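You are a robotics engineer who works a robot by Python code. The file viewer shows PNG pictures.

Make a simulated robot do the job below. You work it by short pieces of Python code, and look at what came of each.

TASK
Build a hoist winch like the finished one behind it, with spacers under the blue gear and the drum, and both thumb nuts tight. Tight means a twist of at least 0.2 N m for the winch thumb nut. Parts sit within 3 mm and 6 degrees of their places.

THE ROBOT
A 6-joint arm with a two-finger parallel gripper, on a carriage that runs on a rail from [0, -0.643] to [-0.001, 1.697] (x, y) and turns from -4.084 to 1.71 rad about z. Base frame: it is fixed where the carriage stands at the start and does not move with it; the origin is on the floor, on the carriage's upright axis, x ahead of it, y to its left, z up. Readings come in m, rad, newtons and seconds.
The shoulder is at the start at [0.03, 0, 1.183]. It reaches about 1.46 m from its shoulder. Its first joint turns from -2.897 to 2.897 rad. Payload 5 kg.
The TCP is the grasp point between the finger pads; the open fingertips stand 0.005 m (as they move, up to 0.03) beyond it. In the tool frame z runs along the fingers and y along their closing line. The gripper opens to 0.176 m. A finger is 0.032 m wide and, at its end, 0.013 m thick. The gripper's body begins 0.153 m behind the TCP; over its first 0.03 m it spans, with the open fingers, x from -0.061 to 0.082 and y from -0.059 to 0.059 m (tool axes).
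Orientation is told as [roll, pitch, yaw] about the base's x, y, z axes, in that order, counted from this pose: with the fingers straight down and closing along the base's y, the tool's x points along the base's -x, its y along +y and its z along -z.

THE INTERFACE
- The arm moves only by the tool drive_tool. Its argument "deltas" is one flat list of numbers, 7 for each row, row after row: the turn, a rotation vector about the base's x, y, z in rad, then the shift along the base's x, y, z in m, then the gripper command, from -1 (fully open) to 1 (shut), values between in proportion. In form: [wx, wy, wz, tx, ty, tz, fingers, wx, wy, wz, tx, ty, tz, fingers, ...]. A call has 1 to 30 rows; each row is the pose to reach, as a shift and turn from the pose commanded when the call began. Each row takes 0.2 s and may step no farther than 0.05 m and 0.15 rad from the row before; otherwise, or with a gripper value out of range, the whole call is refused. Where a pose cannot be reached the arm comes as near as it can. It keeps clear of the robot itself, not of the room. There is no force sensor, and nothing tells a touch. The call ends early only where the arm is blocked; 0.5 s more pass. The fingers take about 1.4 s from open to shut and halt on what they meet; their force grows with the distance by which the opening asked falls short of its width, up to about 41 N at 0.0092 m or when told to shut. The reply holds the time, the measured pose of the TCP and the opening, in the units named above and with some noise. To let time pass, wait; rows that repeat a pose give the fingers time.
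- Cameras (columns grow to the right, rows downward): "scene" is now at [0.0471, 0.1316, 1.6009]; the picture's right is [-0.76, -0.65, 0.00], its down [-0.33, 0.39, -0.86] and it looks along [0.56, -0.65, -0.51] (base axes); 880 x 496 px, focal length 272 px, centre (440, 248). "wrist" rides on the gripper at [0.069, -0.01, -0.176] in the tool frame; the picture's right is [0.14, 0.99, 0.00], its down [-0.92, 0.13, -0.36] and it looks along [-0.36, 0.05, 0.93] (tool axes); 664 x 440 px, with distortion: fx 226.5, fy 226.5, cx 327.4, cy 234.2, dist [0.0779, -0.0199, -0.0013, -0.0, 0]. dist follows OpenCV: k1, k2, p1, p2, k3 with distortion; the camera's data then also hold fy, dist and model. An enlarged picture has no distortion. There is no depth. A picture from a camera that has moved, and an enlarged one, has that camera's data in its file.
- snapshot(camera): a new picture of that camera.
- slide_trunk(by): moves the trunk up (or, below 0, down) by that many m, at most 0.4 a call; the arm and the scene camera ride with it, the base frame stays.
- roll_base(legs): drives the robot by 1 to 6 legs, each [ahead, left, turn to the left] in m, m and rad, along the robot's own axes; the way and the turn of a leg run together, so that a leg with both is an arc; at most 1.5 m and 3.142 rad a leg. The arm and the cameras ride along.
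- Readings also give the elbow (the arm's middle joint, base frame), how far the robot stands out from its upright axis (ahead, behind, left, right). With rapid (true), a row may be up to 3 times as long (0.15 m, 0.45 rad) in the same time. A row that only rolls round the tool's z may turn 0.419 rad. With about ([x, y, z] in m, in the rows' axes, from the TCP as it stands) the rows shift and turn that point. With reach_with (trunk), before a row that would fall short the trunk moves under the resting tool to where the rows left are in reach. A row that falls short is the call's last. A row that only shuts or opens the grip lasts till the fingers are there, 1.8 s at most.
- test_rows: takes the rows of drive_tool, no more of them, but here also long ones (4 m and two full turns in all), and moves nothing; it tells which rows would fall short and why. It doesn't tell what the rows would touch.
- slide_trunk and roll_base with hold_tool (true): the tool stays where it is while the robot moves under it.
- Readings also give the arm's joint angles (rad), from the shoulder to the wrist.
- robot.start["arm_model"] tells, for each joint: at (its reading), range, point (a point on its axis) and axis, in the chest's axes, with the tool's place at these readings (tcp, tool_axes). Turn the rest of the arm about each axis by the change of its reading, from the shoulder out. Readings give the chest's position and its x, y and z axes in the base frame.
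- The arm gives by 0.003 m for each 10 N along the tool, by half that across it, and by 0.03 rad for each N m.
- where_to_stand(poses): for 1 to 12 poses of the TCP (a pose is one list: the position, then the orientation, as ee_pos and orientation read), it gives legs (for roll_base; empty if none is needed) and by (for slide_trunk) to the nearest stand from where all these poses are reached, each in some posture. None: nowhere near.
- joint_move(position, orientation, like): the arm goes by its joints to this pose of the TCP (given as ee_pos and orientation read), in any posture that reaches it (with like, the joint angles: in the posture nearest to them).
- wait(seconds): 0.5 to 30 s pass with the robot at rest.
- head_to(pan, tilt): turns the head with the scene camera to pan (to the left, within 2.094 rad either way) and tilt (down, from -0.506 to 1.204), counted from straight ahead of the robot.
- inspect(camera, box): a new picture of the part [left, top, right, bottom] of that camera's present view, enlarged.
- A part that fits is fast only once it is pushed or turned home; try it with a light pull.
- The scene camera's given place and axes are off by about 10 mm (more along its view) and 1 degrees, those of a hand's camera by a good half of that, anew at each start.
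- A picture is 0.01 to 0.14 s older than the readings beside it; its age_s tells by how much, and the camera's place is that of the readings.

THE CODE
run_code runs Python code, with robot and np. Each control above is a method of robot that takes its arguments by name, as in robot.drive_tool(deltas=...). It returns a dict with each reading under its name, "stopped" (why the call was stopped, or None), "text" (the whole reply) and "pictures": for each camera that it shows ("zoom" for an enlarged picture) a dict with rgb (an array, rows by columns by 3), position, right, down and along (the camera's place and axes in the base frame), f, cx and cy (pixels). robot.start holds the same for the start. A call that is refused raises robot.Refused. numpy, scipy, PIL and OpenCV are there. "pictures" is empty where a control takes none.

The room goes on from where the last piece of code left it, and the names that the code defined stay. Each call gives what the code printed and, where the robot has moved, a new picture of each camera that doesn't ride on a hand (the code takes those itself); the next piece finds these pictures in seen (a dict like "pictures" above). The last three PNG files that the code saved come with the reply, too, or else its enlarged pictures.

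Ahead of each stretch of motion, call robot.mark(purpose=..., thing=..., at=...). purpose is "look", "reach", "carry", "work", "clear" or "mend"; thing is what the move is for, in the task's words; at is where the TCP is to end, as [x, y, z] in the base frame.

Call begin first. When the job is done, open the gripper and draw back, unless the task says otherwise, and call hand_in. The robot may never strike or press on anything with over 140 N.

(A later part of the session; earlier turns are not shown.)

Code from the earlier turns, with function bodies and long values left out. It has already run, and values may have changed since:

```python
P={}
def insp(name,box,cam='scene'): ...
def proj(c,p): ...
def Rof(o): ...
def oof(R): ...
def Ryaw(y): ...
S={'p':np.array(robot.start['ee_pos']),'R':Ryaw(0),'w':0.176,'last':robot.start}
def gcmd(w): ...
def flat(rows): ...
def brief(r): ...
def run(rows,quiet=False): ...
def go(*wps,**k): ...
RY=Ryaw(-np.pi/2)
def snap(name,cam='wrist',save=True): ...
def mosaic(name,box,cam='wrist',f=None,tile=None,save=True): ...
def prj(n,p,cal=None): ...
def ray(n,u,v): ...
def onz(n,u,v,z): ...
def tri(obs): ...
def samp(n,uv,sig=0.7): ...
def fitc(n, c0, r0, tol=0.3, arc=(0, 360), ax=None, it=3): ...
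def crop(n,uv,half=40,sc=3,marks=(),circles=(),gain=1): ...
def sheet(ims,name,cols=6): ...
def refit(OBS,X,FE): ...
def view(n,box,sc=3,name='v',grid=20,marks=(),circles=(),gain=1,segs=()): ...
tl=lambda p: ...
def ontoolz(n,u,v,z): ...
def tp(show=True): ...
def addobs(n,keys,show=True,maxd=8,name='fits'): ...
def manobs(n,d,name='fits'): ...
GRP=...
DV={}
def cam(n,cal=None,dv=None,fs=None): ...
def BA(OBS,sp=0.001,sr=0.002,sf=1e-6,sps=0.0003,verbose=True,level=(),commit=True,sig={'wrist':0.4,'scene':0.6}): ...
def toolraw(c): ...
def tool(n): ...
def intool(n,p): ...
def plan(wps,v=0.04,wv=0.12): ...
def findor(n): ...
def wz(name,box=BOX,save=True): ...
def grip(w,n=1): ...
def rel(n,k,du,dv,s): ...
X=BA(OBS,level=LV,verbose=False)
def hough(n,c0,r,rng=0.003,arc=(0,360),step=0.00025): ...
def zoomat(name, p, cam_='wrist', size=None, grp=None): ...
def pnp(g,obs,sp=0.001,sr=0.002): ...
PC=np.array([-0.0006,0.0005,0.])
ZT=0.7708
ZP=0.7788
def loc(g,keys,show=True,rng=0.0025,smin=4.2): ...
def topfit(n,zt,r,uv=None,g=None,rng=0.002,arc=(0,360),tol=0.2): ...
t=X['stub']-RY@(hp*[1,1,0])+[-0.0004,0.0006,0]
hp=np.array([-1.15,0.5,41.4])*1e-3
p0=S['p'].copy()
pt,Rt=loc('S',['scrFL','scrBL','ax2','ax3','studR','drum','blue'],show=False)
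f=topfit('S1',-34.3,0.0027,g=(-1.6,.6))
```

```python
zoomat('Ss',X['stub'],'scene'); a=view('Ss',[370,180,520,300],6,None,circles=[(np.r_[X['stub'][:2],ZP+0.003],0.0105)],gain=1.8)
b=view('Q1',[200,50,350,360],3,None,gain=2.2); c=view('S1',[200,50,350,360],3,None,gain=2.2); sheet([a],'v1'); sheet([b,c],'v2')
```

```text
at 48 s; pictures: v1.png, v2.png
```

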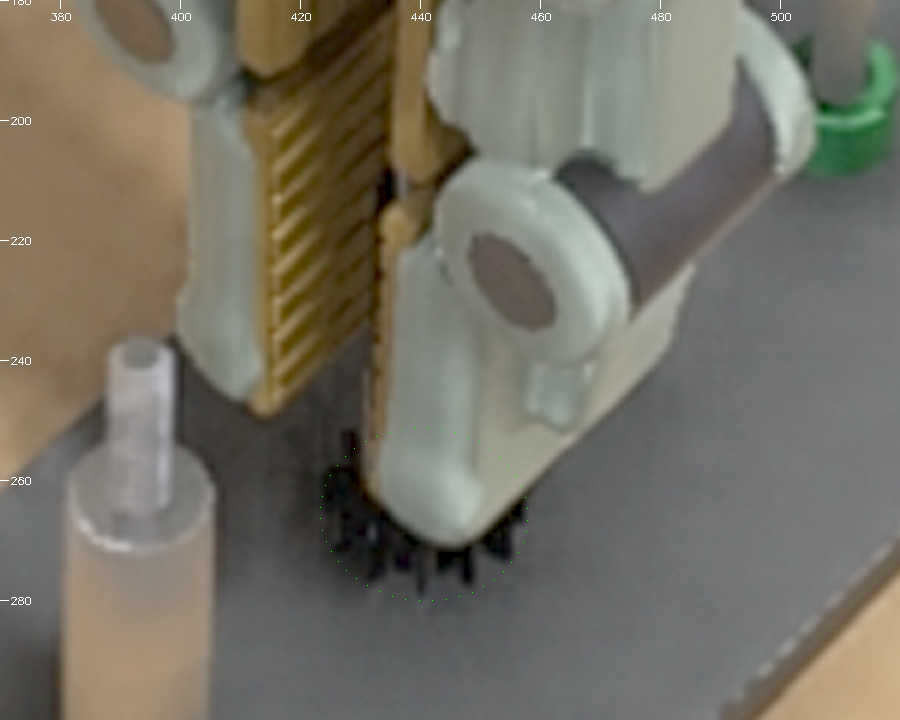

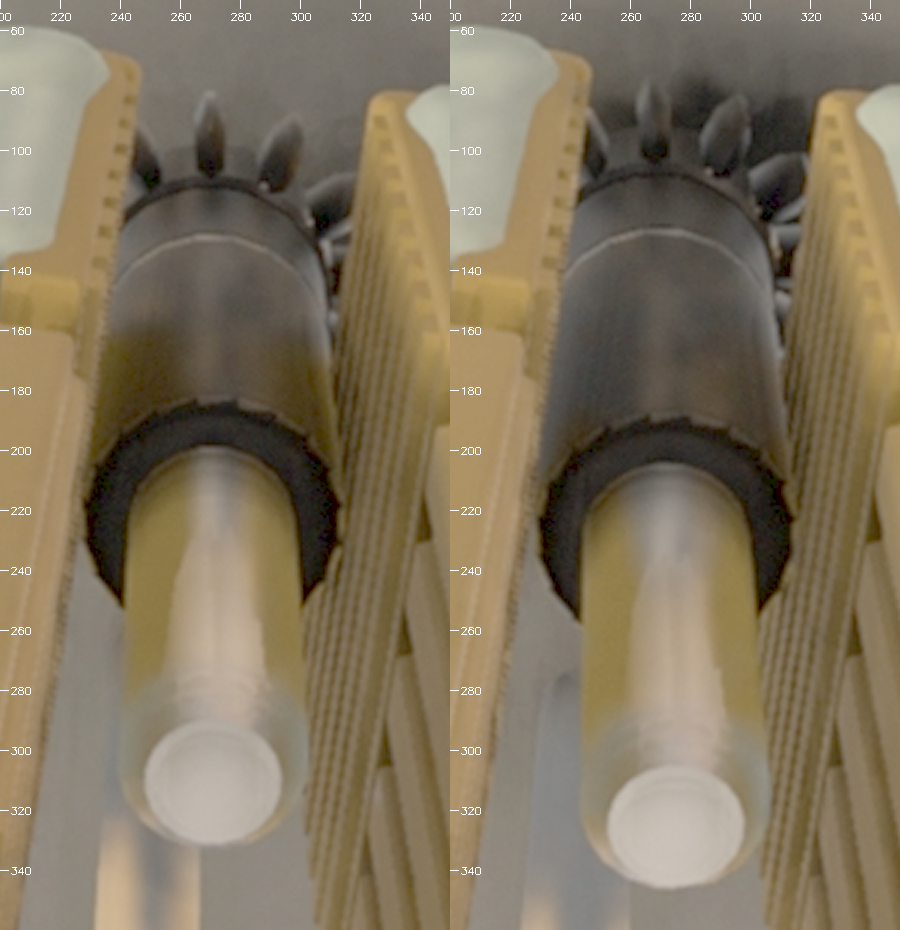

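```python
robot.mark(purpose='clear',thing='black pinion shaft',at=[float(p0[0]),float(p0[1]),0.895])
grip(0.032)
pt,Rt=loc('T',['scrFL','scrBL','ax2','ax3','studR','drum','blue'],show=False)
wz('T1',[280,190,400,270],save=False); GRP['T1']='T'
zt=intool('T',[.452,-.7207,ZP+0.0757])[2]; f=topfit('T1',zt,0.0028,g=intool('T',[.452,-.7207,ZP+0.0757])[:2],rng=0.004); print(f, (f[3]-X['stub'])*1e3)
view('T1',[170,40,380,380],3,'v2',gain=2.2,circles=[(np.r_[X['stub'][:2],ZP+0.004],0.0105),(np.r_[X['stub'][:2],ZP+0.046],0.0062)]);
zoomat('Ts',X['stub'],'scene'); a=view('Ts',[370,150,520,300],6,'v1',circles=[(np.r_[X['stub'][:2],ZP+0.003],0.0105)],gain=1.8)
```

```text
t 48.3 pos [0.4529, -0.7205, 0.8211] ori [0.003, 0.0, -1.568] w 0.0324 q [0.719, 0.766, 0.0, 2.309, 0.047, 0.065, 0.803] trunk [-0.15, 0.2] stop None
  err mm [1.0887 0.9289 1.6   ] mrad [ 0.0042 -3.      2.7963]
loc T [('scrFL', 0.5), ('scrBL', 0.4), ('ax2', 0.7), ('ax3', 1.0), ('studR', 0.4), ('drum', 0.4), ('blue', 0.4)] dv [ 2.9735  1.4873 -1.0168  0.5056 -0.3973  0.5007]
  tool [ 0.4523 -0.7206  0.8208] [-0.0001  0.0019 -1.5699] tool-cmd [0.4631 0.8599 1.298 ]
(array([ -0.4914,  -0.2436, -33.703 ]), np.float64(0.002811758255717877), 0.925, array([ 0.452 , -0.7211,  0.8545])) [ 0.0724 -0.3966 59.417 ]
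at 48 s; pictures: scene, v2.png, v1.png
```

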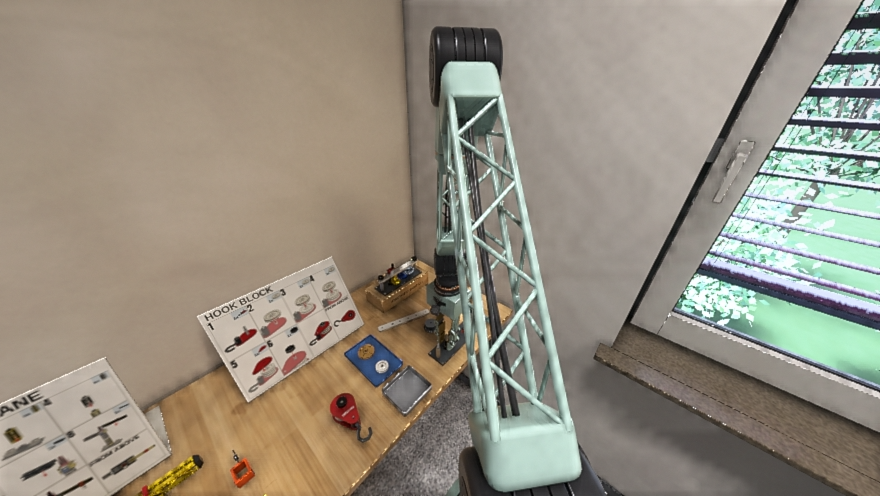

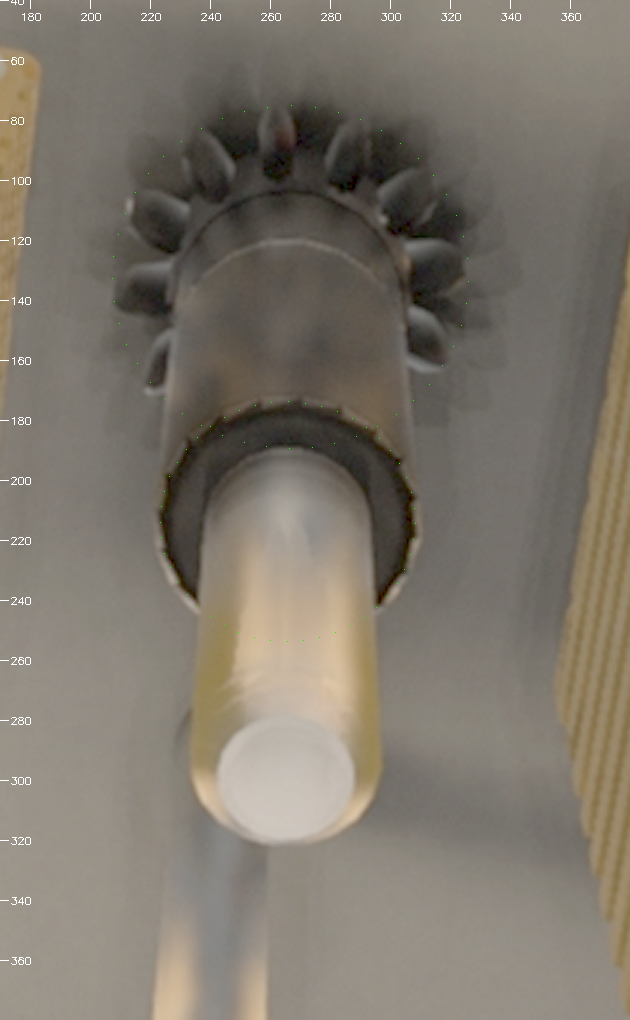

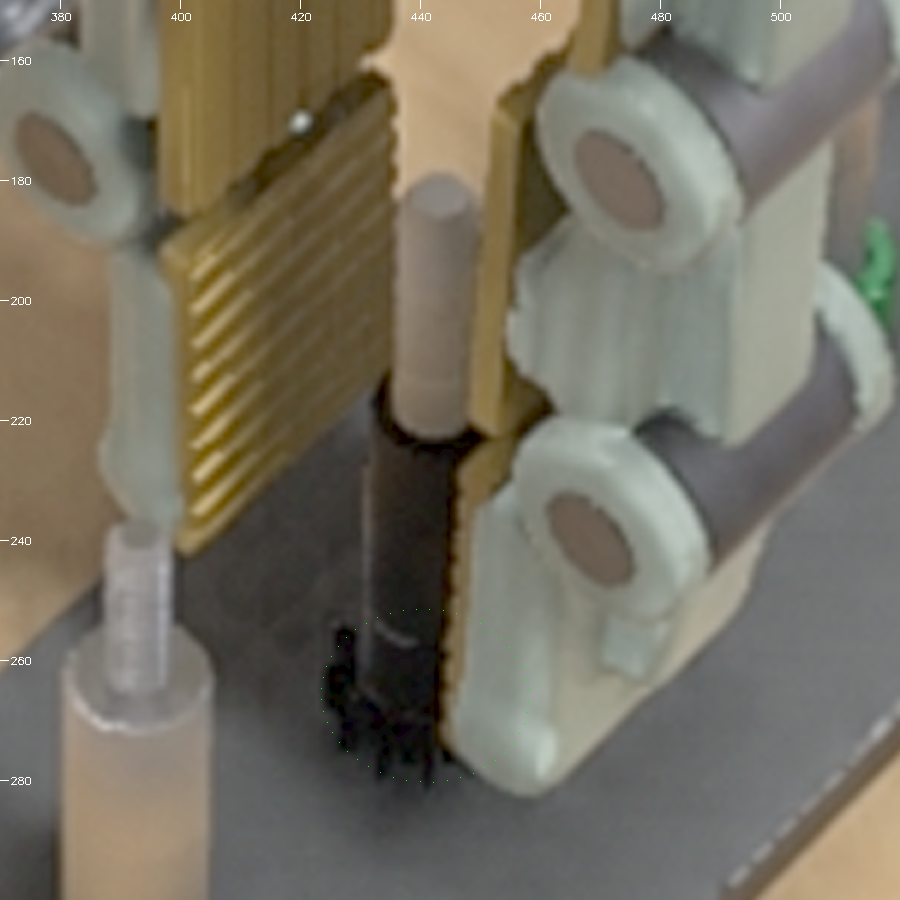

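```python
def phase(n,c,N,r0,r1,fn,half=60,az=None):
    o=cam(n)[0]; az=np.degrees(np.arctan2(o[1]-c[1],o[0]-c[0])) if az is None else az
    th=np.radians(np.linspace(az-half,az+half,721)); rs=np.linspace(r0,r1,8)
    Q=np.array(c)+rs[None,:,None]*np.stack([np.cos(th),np.sin(th),0*th],1)[:,None]
    s=fn(samp(n,prj(n,Q))).mean(1); w=np.hanning(len(th))**0.5; s=s-(s*w).sum()/w.sum()
    F=(w*s*np.exp(1j*N*th)).sum(); return np.degrees(np.angle(F))/N, float(abs(F)/np.sqrt((w*s*s).sum()*w.sum()/2))
def teeth(c,N,ph,r): return [np.array(c)+r*np.array([np.cos(a),np.sin(a),0]) for a in np.radians(ph+360/N*np.arange(N))]
cp=np.r_[X['stub'][:2],ZP+0.004]
for u,v in [(262,76),(234,83),(290,80),(208,139),(325,128),(213,108),(314,97)]:
    q=onz('T1',u,v,cp[2])-cp; print(np.degrees(np.arctan2(q[1],q[0]))%30,np.hypot(*q[:2]))
y=X['yel']-RY@PC
robot.mark(purpose='reach',thing='yellow gear',at=[float(y[0]),float(y[1]),0.811])
go(([p0[0],p0[1],0.845],RY,None,0.015),([p0[0],p0[1],0.888],RY,None,0.025),([0.475,-0.755,0.898],RY,None,0.045),([y[0]-0.01,y[1]+0.014,0.875],RY,None,0.045),([y[0],y[1],0.858],RY,None,0.015))
pt,Rt=loc('U',['scrFR','scrBR','studR','ax3','drum','yel','blue','b4','b5'])
mosaic('U1',[260,130,400,280]); GRP['U1']='U'
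isy=lambda I:(I[...,1]-I[...,2]*2.0)/(I[...,0]+10)
cy_=np.r_[X['yel'][:2],ZT+0.004]
ph=phase('U1',cy_,30,0.0215,0.0235,isy); print(ph, intool('U',X['yel']))
u,v=prj('U1',cy_); view('U1',[u-170,v-170,u+170,v+200],3,'v1',marks=teeth(cy_,30,ph[0],0.024));
```

```text
12.303296917935214 0.010374604197354928
9.915425781384357 0.010732497748612247
14.903571293712574 0.010459916954166896
13.742877596572981 0.010470712894454543
13.15020681616744 0.010371704211863439
11.879854448162547 0.010497345108823188
16.276278781081352 0.010601293833854218
t 50.8 pos [0.5591, -0.8728, 0.8587] ori [0.0, 0.004, -1.568] w 0.0324 q [0.777, 0.812, 0.0, 1.89, 0.009, 0.443, 0.784] trunk [-0.15, 0.2] stop None
  err mm [-0.3237  0.4426  0.7   ] mrad [4.     0.0056 2.7963]
loc U [('scrFR', 0.2), ('scrBR', 1.2), ('studR', 0.2), ('ax3', 4.6), ('drum', 0.5), ('yel', 0.4), ('b4', 0.7), ('b5', 0.7)] dv [ 3.6308  0.6761 -0.0882 -0.3439 -0.9233  0.4688]
  tool [ 0.5596 -0.8722  0.8585] [-0.0022  0.0083 -1.5685] tool-cmd [0.2047 1.0923 0.5111]
U1 6 (978, 1041, 3)
(np.float64(-4.0445066541528085), 0.9001851712488577) [-2.0403  0.3848 41.648 ]
at 51 s; pictures: scene, fits.png, U1.png, v1.png
```

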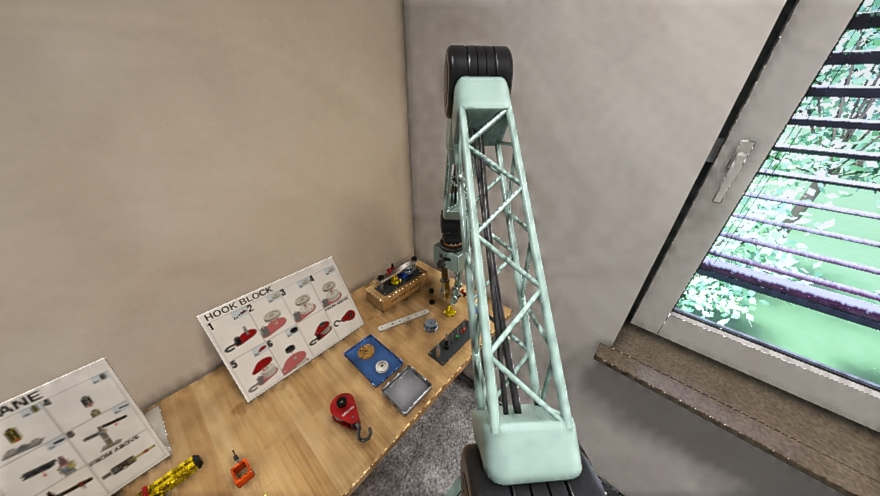

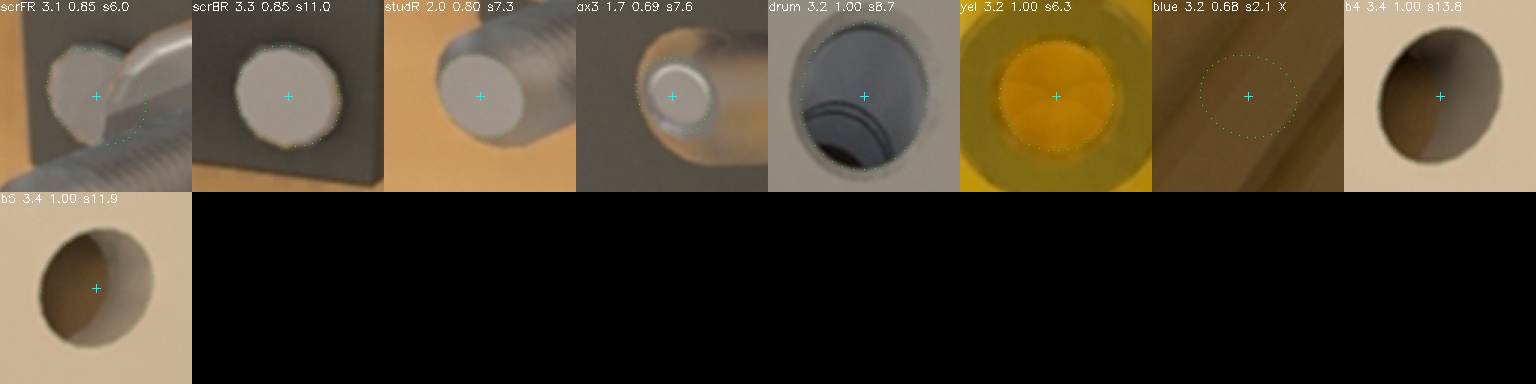

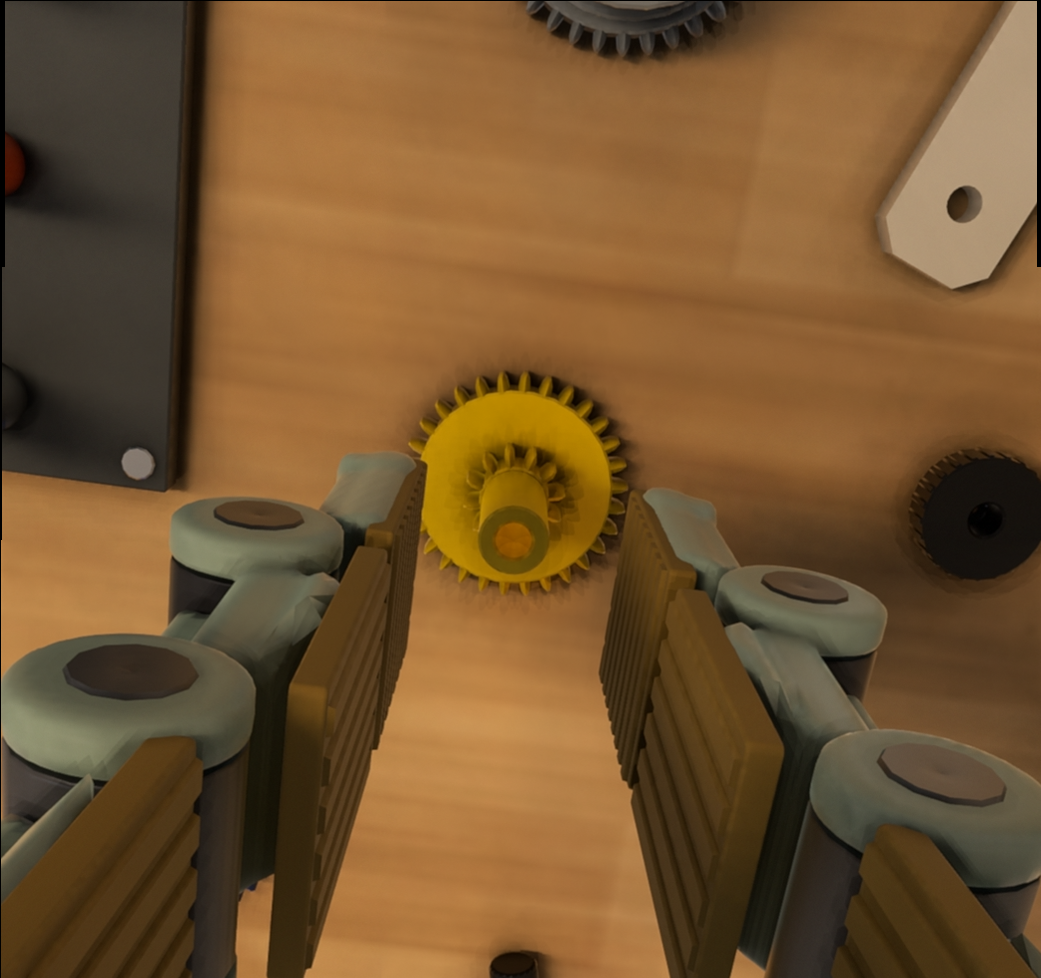

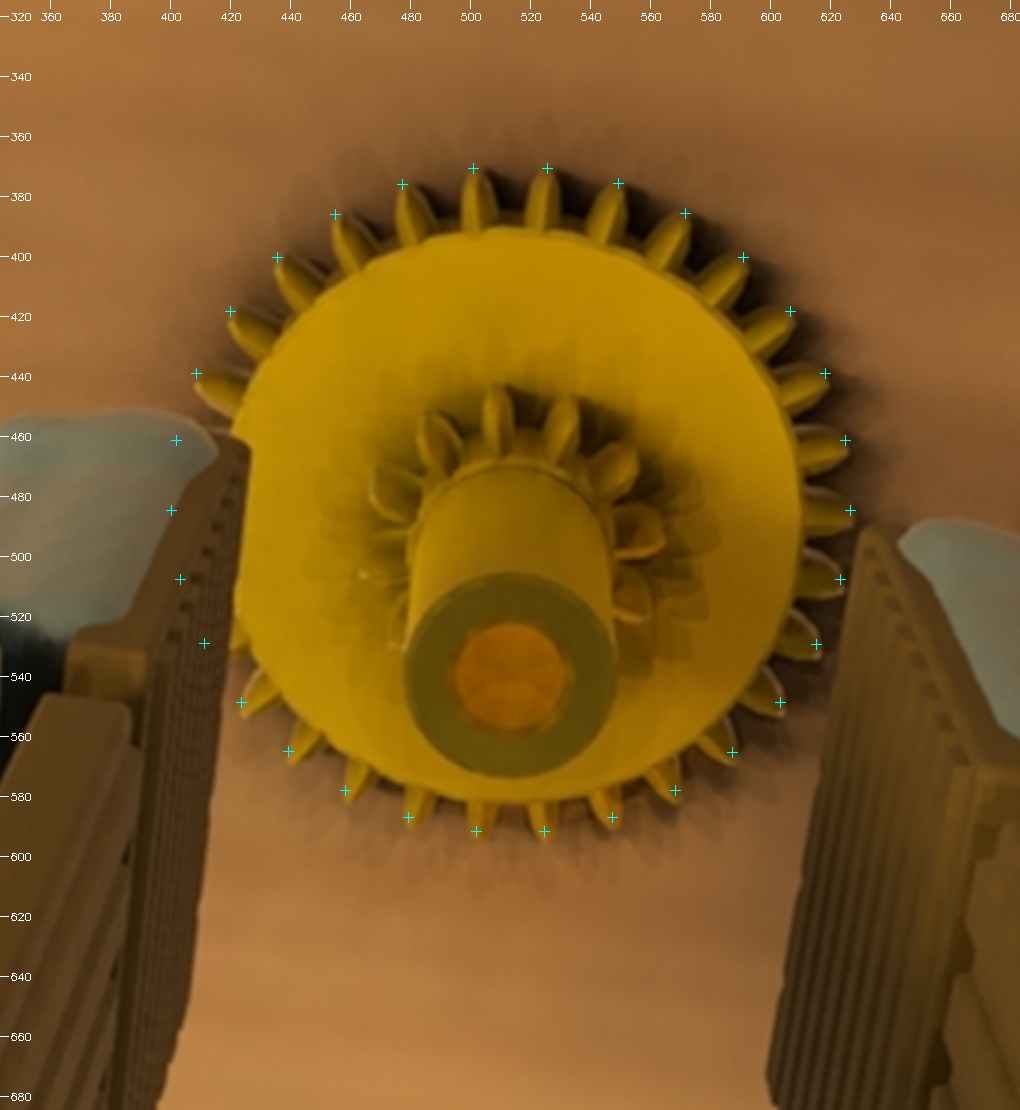

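```python
p0=S['p']+[0,-0.001,0]
go(([p0[0],p0[1],0.825],RY,None,0.017),([p0[0],p0[1],0.811],RY,None,0.007))
pt,Rt=loc('V',['scrBR','studR','drum','yel','b4','b5'],show=False); yi=intool('V',X['yel']); print(yi)
ims=[P['V']['rgb']]
if abs(yi[1]-0.5)<2.2 and abs(yi[0])<3.5:
    grip(0.0065); pt,Rt=loc('V1',['scrBR','studR','drum','b4','b5'],show=False); ims.append(P['V1']['rgb'])
    print(topfit('V',yi[2],0.0062,g=yi[:2],tol=.15)[:3]); print(topfit('V1',yi[2],0.0033,g=(yi[0],0.5))[:3])
sheet(ims,'v1')
```

```text
t 52.1 pos [0.5607, -0.8734, 0.8114] ori [0.002, 0.001, -1.569] w 0.0324 q [0.778, 0.874, 0.0, 1.887, 0.007, 0.379, 0.784] trunk [-0.15, 0.2] stop None
  err mm [1.2763 0.8426 0.4   ] mrad [ 1.0018 -1.9991  1.7953]
loc V [('scrBR', 0.9), ('studR', 0.6), ('drum', 0.4), ('yel', 0.4), ('b4', 0.9), ('b5', 0.6)] dv [ 1.9377 -0.0701 -0.5683  1.4799 -1.2441 -0.3684]
  tool [ 0.5609 -0.8739  0.8109] [ 0.0009  0.0025 -1.5688] tool-cmd [ 1.4638  0.3472 -0.1142]
[ 0.0699 -0.9585 -5.9617]
t 52.8 pos [0.5608, -0.8735, 0.8113] ori [0.004, 0.001, -1.569] w 0.0127 q [0.778, 0.874, 0.0, 1.888, 0.009, 0.377, 0.784] trunk [-0.15, 0.2] stop None
  err mm [1.3763 0.7426 0.3   ] mrad [ 1.0036 -3.9991  1.7943]
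loc V1 [('scrBR', 0.9), ('studR', 0.4), ('drum', 0.3), ('b4', 0.9), ('b5', 0.6)] dv [ 0.6009 -0.1297 -0.3609  1.0503 -0.7765  0.0835]
  tool [ 0.5605 -0.8737  0.8114] [ 0.0016  0.0008 -1.5685] tool-cmd [1.0759 0.5098 0.3556]
(array([ 0.0329, -0.8947, -5.9617]), np.float64(0.006431902592740583), 1.0)
(array([ 0.0553,  0.5615, -5.9616]), np.float64(0.0032443876301275184), 1.0)
at 53 s; pictures: scene, v1.png
```

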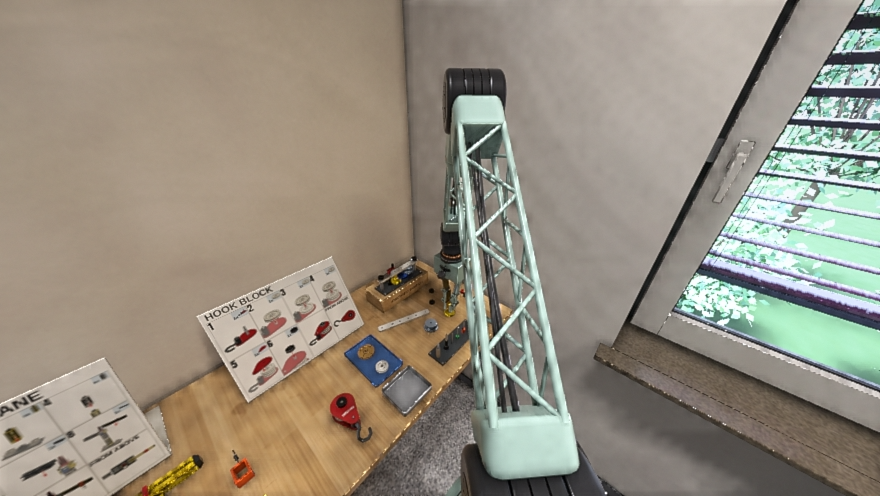

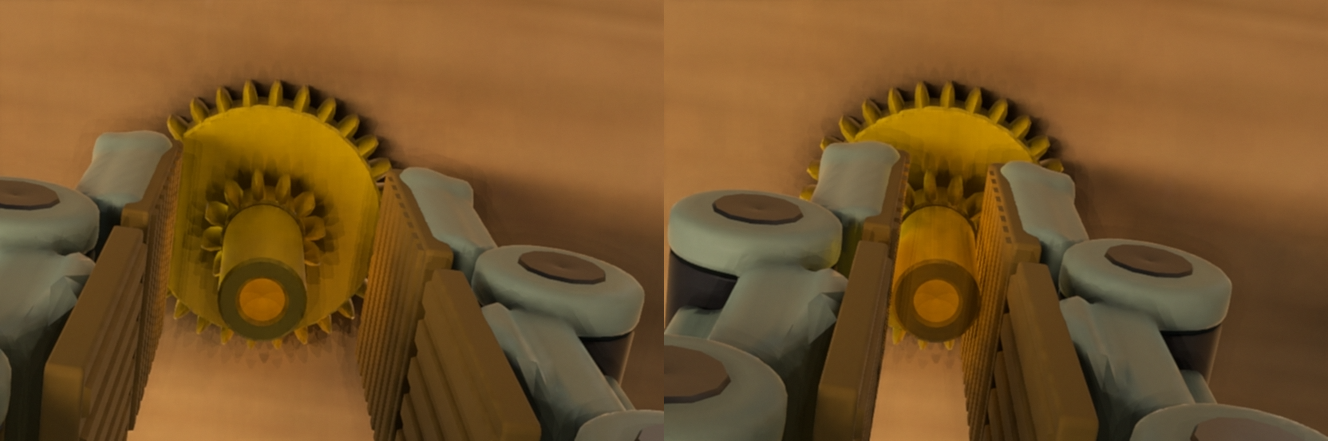

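```python
hy=np.array([0.05,0.55,40.3])*1e-3
Ry=Ryaw(-np.pi/2-np.radians(1.2))
t=X['ax1']-Ry@(hy*[1,1,0])+[0,-0.0005,0]
robot.mark(purpose='carry',thing='yellow gear',at=[float(t[0]),float(t[1]),0.819])
go((S['p']+[0,0,0.025],RY,None,0.015),([0.548,-0.852,0.88],Ry,None,0.045),([0.50,-0.78,0.905],Ry,None,0.045),([t[0],t[1],0.902],Ry,None,0.03),([t[0],t[1],0.8795],Ry,None,0.009))
pt,Rt=loc('W',['scrFL','scrBL','studL','ax3','studR','drum','blue'])
print(topfit('W',-6,0.0033,g=(0,0.5))[:3],'bottom-tip',(pt+Rt@hy-X['ax1'])*1e3)
mosaic('W1',[280,140,390,260],save=False); GRP['W1']='W'
cg=pt+Rt@(hy-[0,0,0.0045]); ph=phase('W1',cg,30,0.0215,0.0235,lambda I:I[...,0]-I[...,2],half=42); print(ph)
u,v=prj('W1',cg); view('W1',[u-170,v-260,u+170,v+130],3,'v1',marks=teeth(cg,30,ph[0],0.024)+teeth(cp,12,13,0.0105),gain=1.6);
```

```text
t 55.7 pos [0.452, -0.7544, 0.8801] ori [0.0, 0.003, -1.587] w 0.0127 q [0.761, 0.672, 0.0, 2.255, 0.016, 0.216, 0.813] trunk [-0.15, 0.2] stop None
  err mm [ 0.5329 -1.5804  0.6   ] mrad [ 2.9995 -0.0557  4.7403]
loc W [('scrFL', 0.1), ('scrBL', 0.3), ('studL', 5.1), ('ax3', 1.2), ('studR', 0.3), ('drum', 0.8), ('blue', 0.5)] dv [ 0.3671  0.1319 -1.8031  0.5245 -0.4866  0.241 ]
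  tool [ 0.4538 -0.7534  0.8807] [-0.0003  0.0043 -1.5884] tool-cmd [ 2.3122 -0.5773  1.1516]
(array([ 0.0532,  0.5401, -5.9998]), np.float64(0.0032511976277684322), 1.0) bottom-tip [ 2.3017 -0.9017  5.4386]
W1 4 (763, 961, 3)
(np.float64(-4.246993312496523), 0.9330511860146709)
at 56 s; pictures: scene, fits.png, v1.png
```

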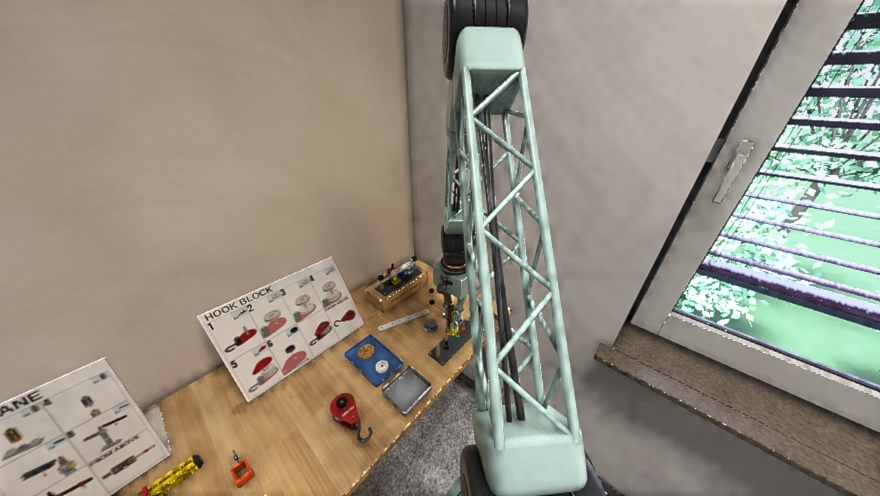

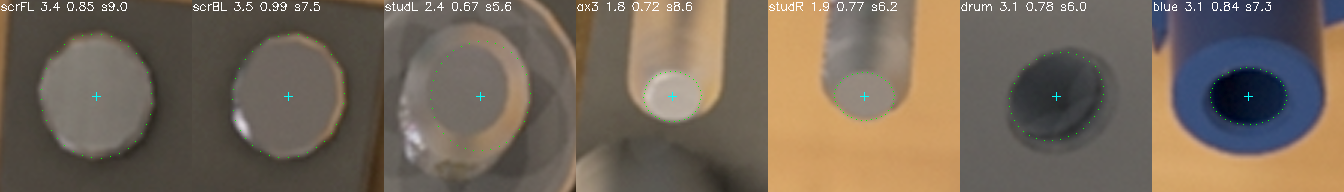

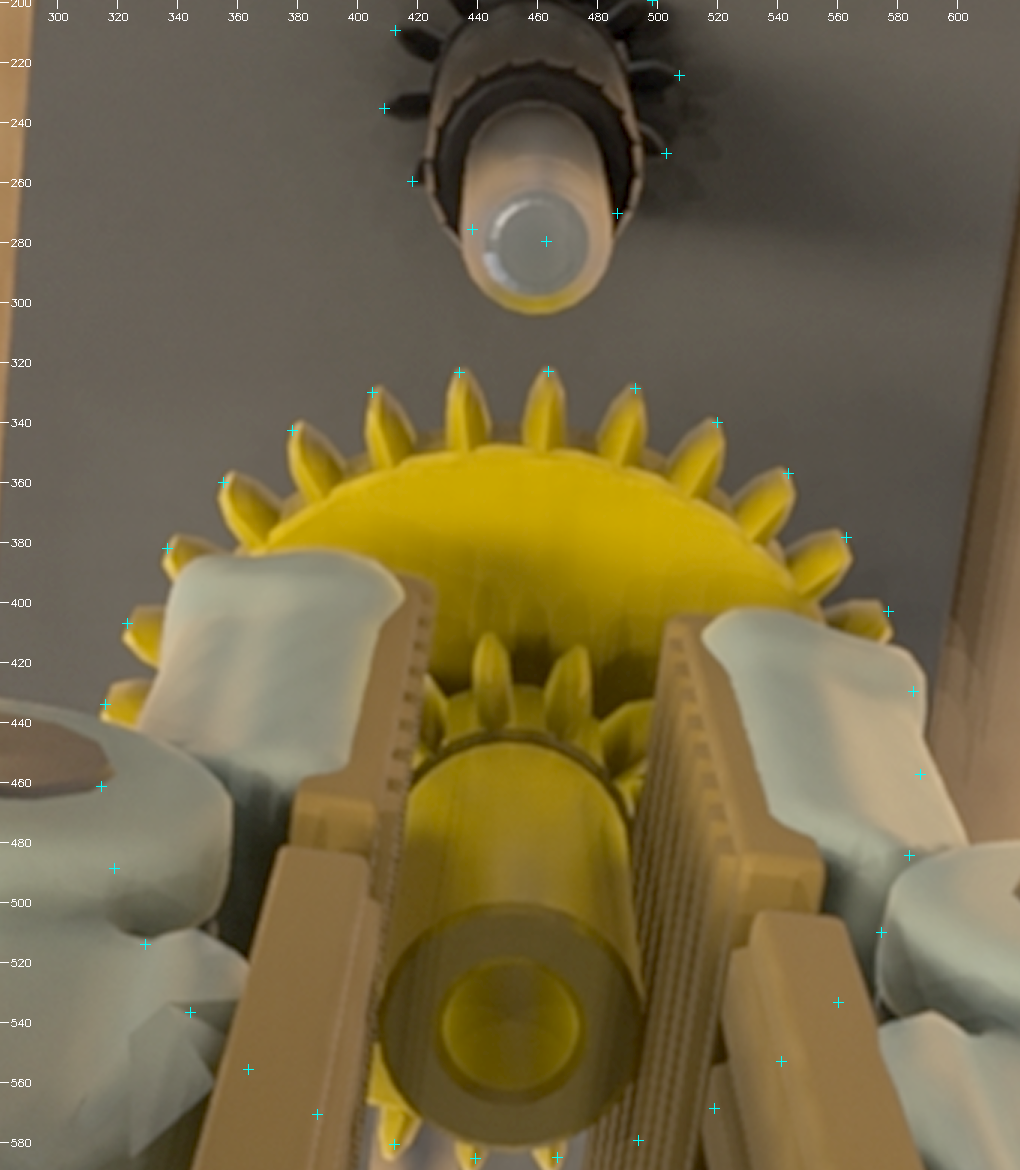

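```python
def align(g,keys,h,tip,R,dz=0.002,tol=0.0007,nmax=3,gain=0.85,first=None):
    e=first
    for i in range(nmax+1):
        if e is not None:
            gap=e[2]; go((S['p']+[-gain*e[0],-gain*e[1],-max(0,min(0.003,gap-dz))],R,None,0.004))
        pt,Rt=loc(g+str(i),keys,show=False); e=pt+Rt@h-tip; print('  offset mm',e*1e3)
        if np.hypot(*e[:2])<tol: return True,pt,Rt
    return False,pt,Rt
Ry=Ryaw(-np.pi/2-np.radians(2.1))
KY=['scrFL','scrBL','ax3','studR','drum','blue']
ok,pt,Rt=align('Xa',KY,hy,X['ax1'],Ry,first=pt+Rt@hy-X['ax1'],nmax=1)
if ok:
    p0=S['p'].copy()
    go(([p0[0],p0[1],0.868],Ry,None,0.004),([p0[0],p0[1],0.852],Ry,None,0.008))
    pt,Rt=loc('Y',KY,show=False); print(topfit('Y',-6,0.0033,g=(0,0.5))[:3],'bottom-tip',(pt+Rt@hy-X['ax1'])*1e3)
    mosaic('Y1',[280,140,390,260])
```

```text
t 56.1 pos [0.4513, -0.7523, 0.8767] ori [0.004, 0.003, -1.605] w 0.0127 q [0.761, 0.675, 0.0, 2.26, 0.021, 0.206, 0.826] trunk [-0.15, 0.2] stop None
  err mm [ 1.7894 -0.2468  0.2   ] mrad [ 2.8564 -4.1037  2.4422]
loc Xa0 [('scrFL', 0.5), ('scrBL', 0.1), ('ax3', 0.7), ('studR', 0.2), ('drum', 0.4), ('blue', 0.1)] dv [ 1.6326  1.4972  5.3647  0.4882 -0.5291  0.487 ]
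  tool [ 0.4526 -0.753   0.878 ] [-0.0009  0.0047 -1.6019] tool-cmd [ 3.0514 -0.933   1.4784]
  offset mm [ 1.0637 -0.4833  2.7651]
t 56.7 pos [0.4503, -0.7519, 0.8763] ori [0.004, 0.005, -1.605] w 0.0127 q [0.763, 0.677, 0.0, 2.264, 0.023, 0.202, 0.82] trunk [-0.15, 0.2] stop None
  err mm [ 1.6936 -0.2576  0.5651] mrad [ 4.8552 -4.1746  2.4382]
loc Xa1 [('scrFL', 0.2), ('scrBL', 0.2), ('ax3', 0.7), ('studR', 0.2), ('drum', 0.3), ('blue', 0.1)] dv [ 0.3032  0.9066  0.6858  0.018  -0.1689  1.6672]
  tool [ 0.4507 -0.7522  0.8766] [-0.0005  0.0047 -1.6055] tool-cmd [ 2.0456 -0.596   0.9139]
  offset mm [-0.8281  0.2642  1.4357]
at 57 s; pictures: scene, 530_zoom.png, 532_zoom.png, 533_zoom.png
```

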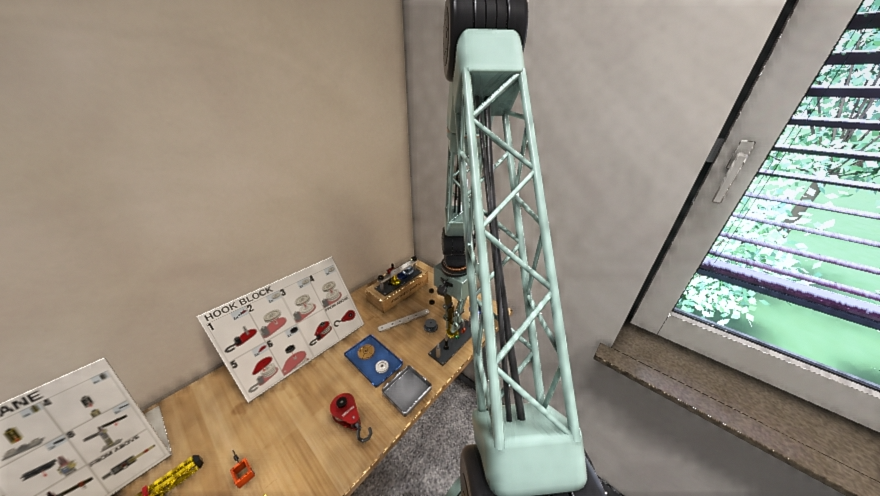

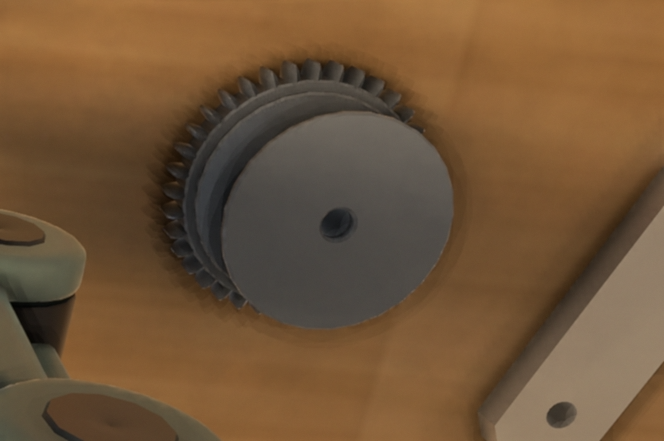

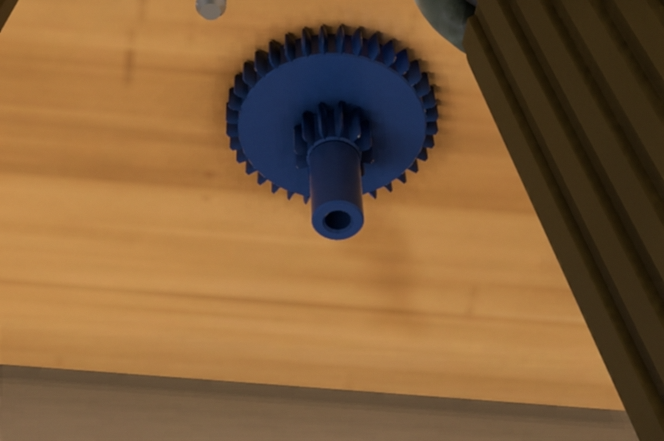

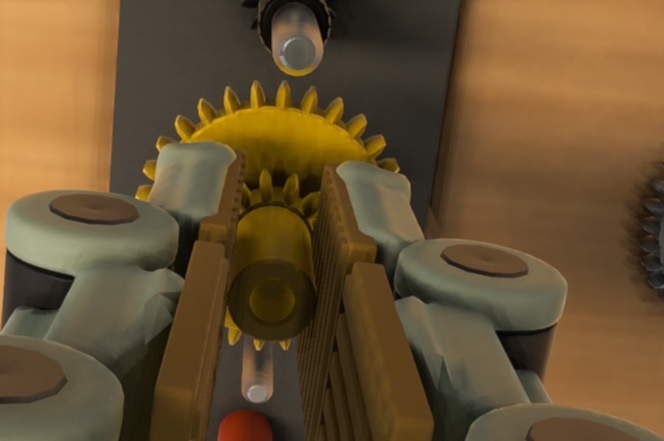

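```python
p0=S['p']+[0.0007,-0.0001,0]
go(([p0[0],p0[1],0.867],Ry,None,0.004),([p0[0],p0[1],0.853],Ry,None,0.007))
pt,Rt=loc('Y',KY,show=False); f=topfit('Y',-6,0.0033,g=(0,0.5)); print(f[:3],'bottom-tip',(pt+Rt@hy-X['ax1'])*1e3)
ims=[P['Y']['rgb']]
if np.abs(f[0][:2]-[0.05,0.55]).max()<1.0:
    go(([p0[0],p0[1],0.831],Ry,None,0.008))
    pt,Rt=loc('Y2',KY,show=False); f=topfit('Y2',-6,0.0033,g=(0,0.5)); print(f[:3],'bottom-tip',(pt+Rt@hy-X['ax1'])*1e3); ims.append(P['Y2']['rgb'])
    mosaic('Y1',[280,140,390,260],save=False); view('Y1',[280,150,640,600],2.5,'v2',gain=2)
sheet(ims,'v1')
```

```text
t 58.1 pos [0.451, -0.7528, 0.8526] ori [0.004, 0.005, -1.604] w 0.0127 q [0.763, 0.717, 0.0, 2.262, 0.031, 0.166, 0.81] trunk [-0.15, 0.2] stop None
  err mm [ 1.6936 -1.0576 -0.4   ] mrad [ 4.8573 -4.1722  3.4382]
loc Y [('scrFL', 0.3), ('scrBL', 0.1), ('ax3', 0.9), ('studR', 0.1), ('drum', 0.4), ('blue', 0.2)] dv [ 4.1441  2.8848 -0.044   0.5962  0.5875 -0.2934]
  tool [ 0.4512 -0.7524  0.8534] [-0.0034  0.0087 -1.6047] tool-cmd [ 1.8951 -0.6119  0.4188]
(array([-0.0217,  0.3111, -5.9995]), np.float64(0.0032391386953404045), 1.0) bottom-tip [ -0.392    0.3138 -21.7943]
t 59.0 pos [0.4497, -0.7522, 0.8334] ori [0.004, 0.005, -1.605] w 0.0127 q [0.761, 0.752, 0.0, 2.262, 0.038, 0.129, 0.805] trunk [-0.15, 0.2] stop None
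  err mm [ 0.3936 -0.4576  2.4   ] mrad [ 4.8552 -4.1746  2.4382]
loc Y2 [('scrFL', 0.7), ('scrBL', 0.3), ('ax3', 1.0), ('studR', 0.1), ('drum', 0.4), ('blue', 0.3)] dv [ 8.9962 10.249   0.1234  2.2567 -0.3823  2.4972]
  tool [ 0.4513 -0.7521  0.8328] [-0.0081  0.0125 -1.605 ] tool-cmd [ 2.0397 -0.3856  1.7559]
(array([ 0.139 ,  0.3888, -5.9974]), np.float64(0.0032696196285324514), 0.9916666666666667) bottom-tip [ -0.4304   0.6998 -42.4569]
Y1 4 (763, 961, 3)
at 59 s; pictures: scene, v2.png, v1.png
```

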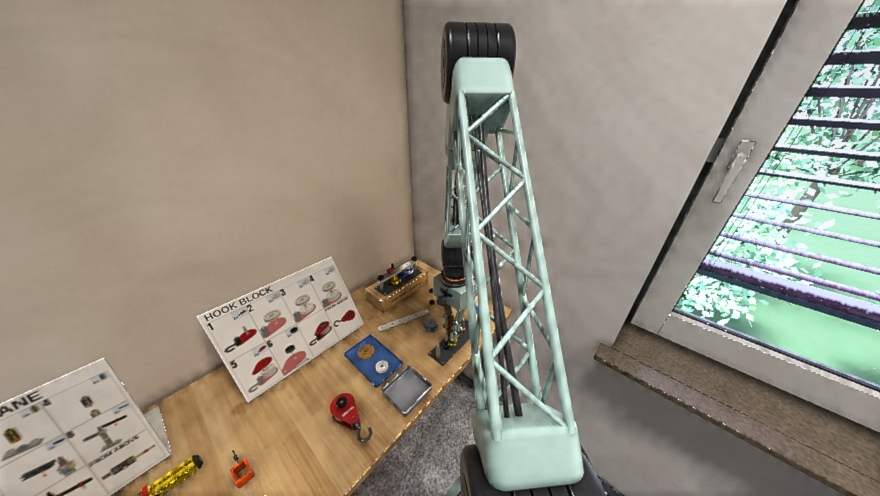

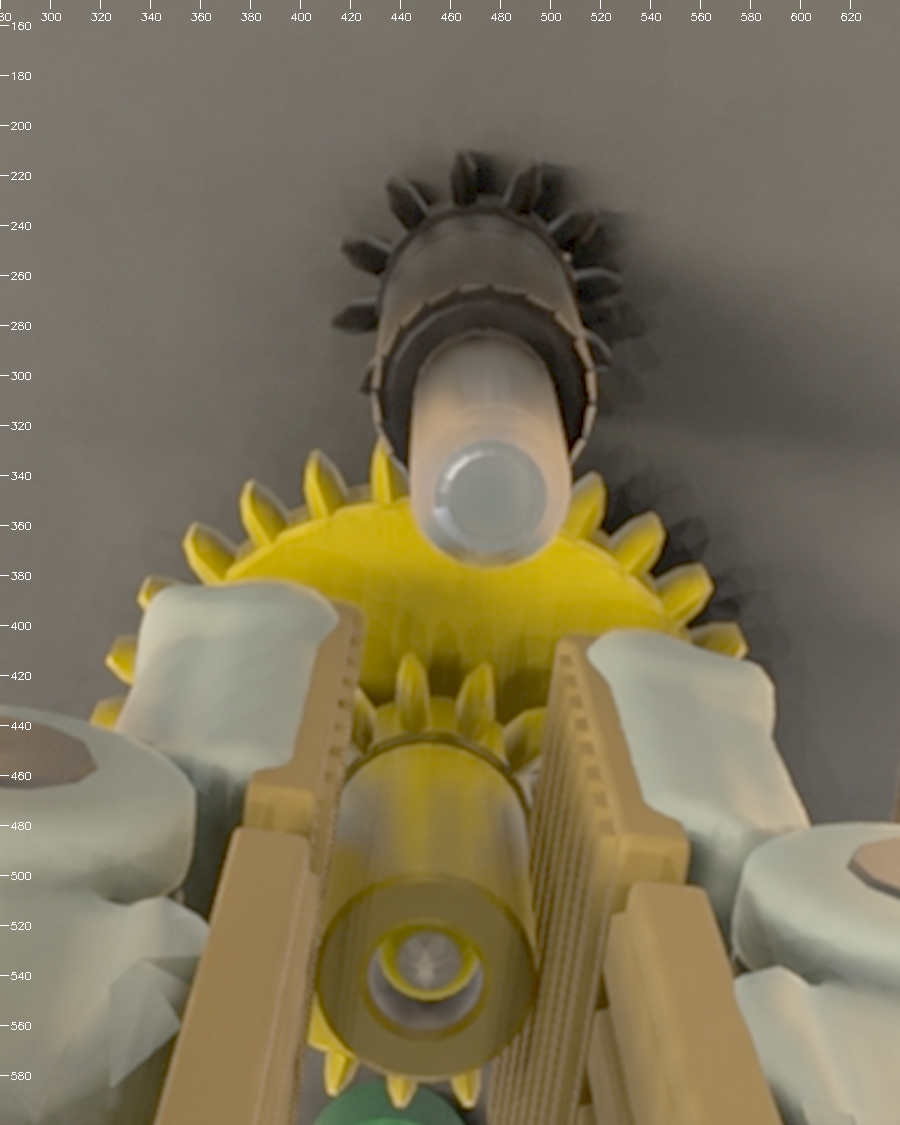

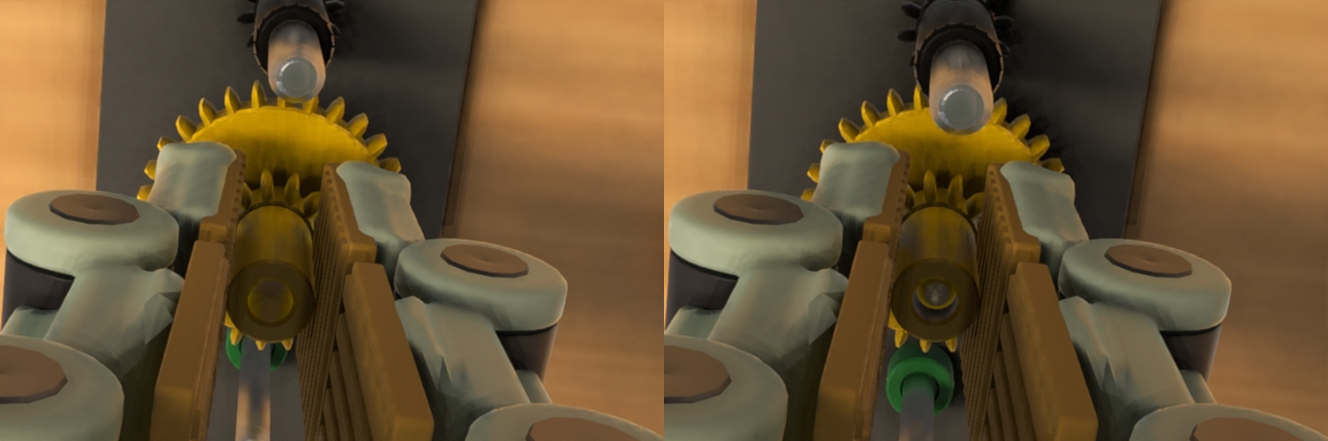

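```python
p0=S['p']+[-0.001,0.0015,0]
go(([p0[0],p0[1],0.8185],Ry,None,0.004))
pt,Rt=loc('Y3',KY,show=False); f=topfit('Y3',-6,0.0033,g=(0,0.5)); b=(pt+Rt@hy-np.r_[X['ax1'][:2],ZP]); print(f[:3],'bottom',b*1e3)
ims=[P['Y3']['rgb']]
if b[2]<0.002 and np.abs(f[0][:2]-[0.05,0.55]).max()<1.5:
    robot.mark(purpose='clear',thing='yellow gear',at=[float(p0[0]),float(p0[1]),0.88])
    grip(0.032); pt,Rt=loc('Y4',KY,show=False); ims.append(P['Y4']['rgb'])
    c,sc=hough('Y4',np.r_[X['ax1'][:2],ZP+.046],0.0064,0.002); print(fitc('Y4',c,0.0064,tol=.15))
sheet(ims,'v1')
```

```text
t 60.2 pos [0.4501, -0.7512, 0.8206] ori [0.006, -0.003, -1.606] w 0.0127 q [0.761, 0.771, 0.0, 2.269, 0.033, 0.093, 0.812] trunk [-0.15, 0.2] stop None
  err mm [ 1.7936 -0.9576  2.1   ] mrad [-3.2136 -5.8884  1.4572]
loc Y3 [('scrFL', 0.4), ('scrBL', 0.2), ('ax3', 0.8), ('studR', 0.3), ('drum', 0.2), ('blue', 0.1)] dv [ 1.4281  0.1843  1.2929  0.2177 -1.0716  0.8781]
  tool [ 0.4512 -0.7518  0.8208] [ 0.0043 -0.0021 -1.6056] tool-cmd [ 2.9418 -1.5373  2.2865]
(array([-1.7602,  1.2453, -5.9931]), np.float64(0.003778568236757705), 0.6666666666666666) bottom [-0.0483  0.4406  1.6892]
at 60 s; pictures: scene, v1.png
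```

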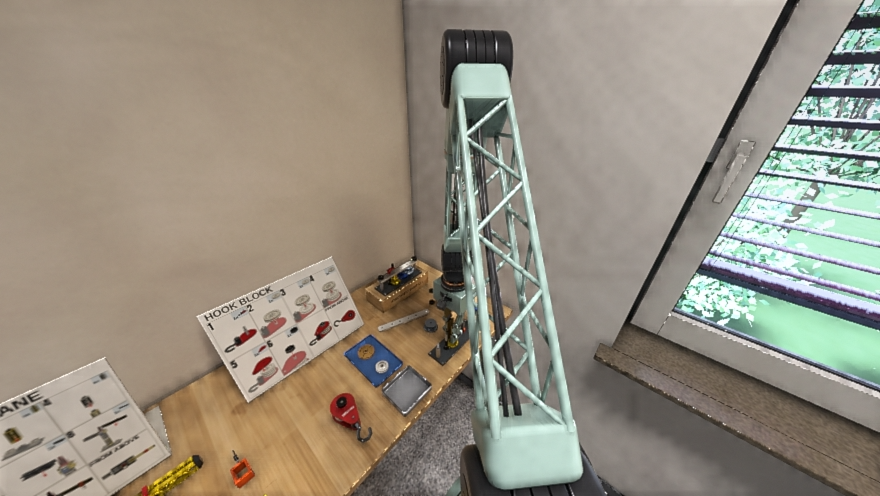

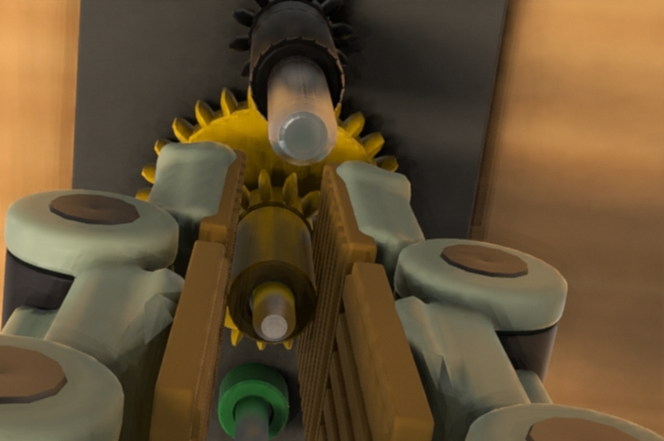

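```python
robot.mark(purpose='clear',thing='yellow gear',at=[float(p0[0]),float(p0[1]),0.88])
grip(0.032); pt,Rt=loc('Y4',KY,show=False)
c,sc=hough('Y4',np.r_[X['ax1'][:2],ZP+.046],0.0064,0.002); print(fitc('Y4',c,0.0064,tol=.15),X['ax1'])
mosaic('Y5',[280,140,390,260],save=False); GRP['Y5']='Y4'
cy2=np.r_[X['ax1'][:2],ZP+0.0135]
view('Y5',[280,200,640,640],2.5,'v2',gain=1.8,circles=[(np.r_[X['ax1'][:2],ZP+.046],.0064),(np.r_[X['ax1'][:2],ZP+.0045],.024),(cy2,0.0105)]);
zoomat('Ys',X['ax1'],'scene'); view('Ys',[340,180,560,350],4,'v1',gain=1.5);
```

```text
t 60.9 pos [0.448, -0.7489, 0.8188] ori [0.001, 0.003, -1.606] w 0.0321 q [0.761, 0.775, 0.0, 2.269, 0.038, 0.098, 0.806] trunk [-0.15, 0.2] stop None
  err mm [-0.3064  1.3424  0.3   ] mrad [ 2.9621 -1.1071  1.4467]
loc Y4 [('scrFL', 0.7), ('scrBL', 0.5), ('ax3', 1.0), ('studR', 21.5), ('drum', 0.3), ('blue', 0.2)] dv [ 1.9948  2.9312 -0.4413  0.8935  0.9567  0.9843]
  tool [ 0.449  -0.7494  0.819 ] [-0.0006  0.0033 -1.6051] tool-cmd [0.7415 0.8815 0.4771]
(array([ 0.4519, -0.7523,  0.8248]), np.float64(0.006464826979004584), 0.9416666666666667) [ 0.452  -0.7523  0.8349]
Y5 4 (763, 961, 3)
at 61 s; pictures: scene, v2.png, v1.png
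```

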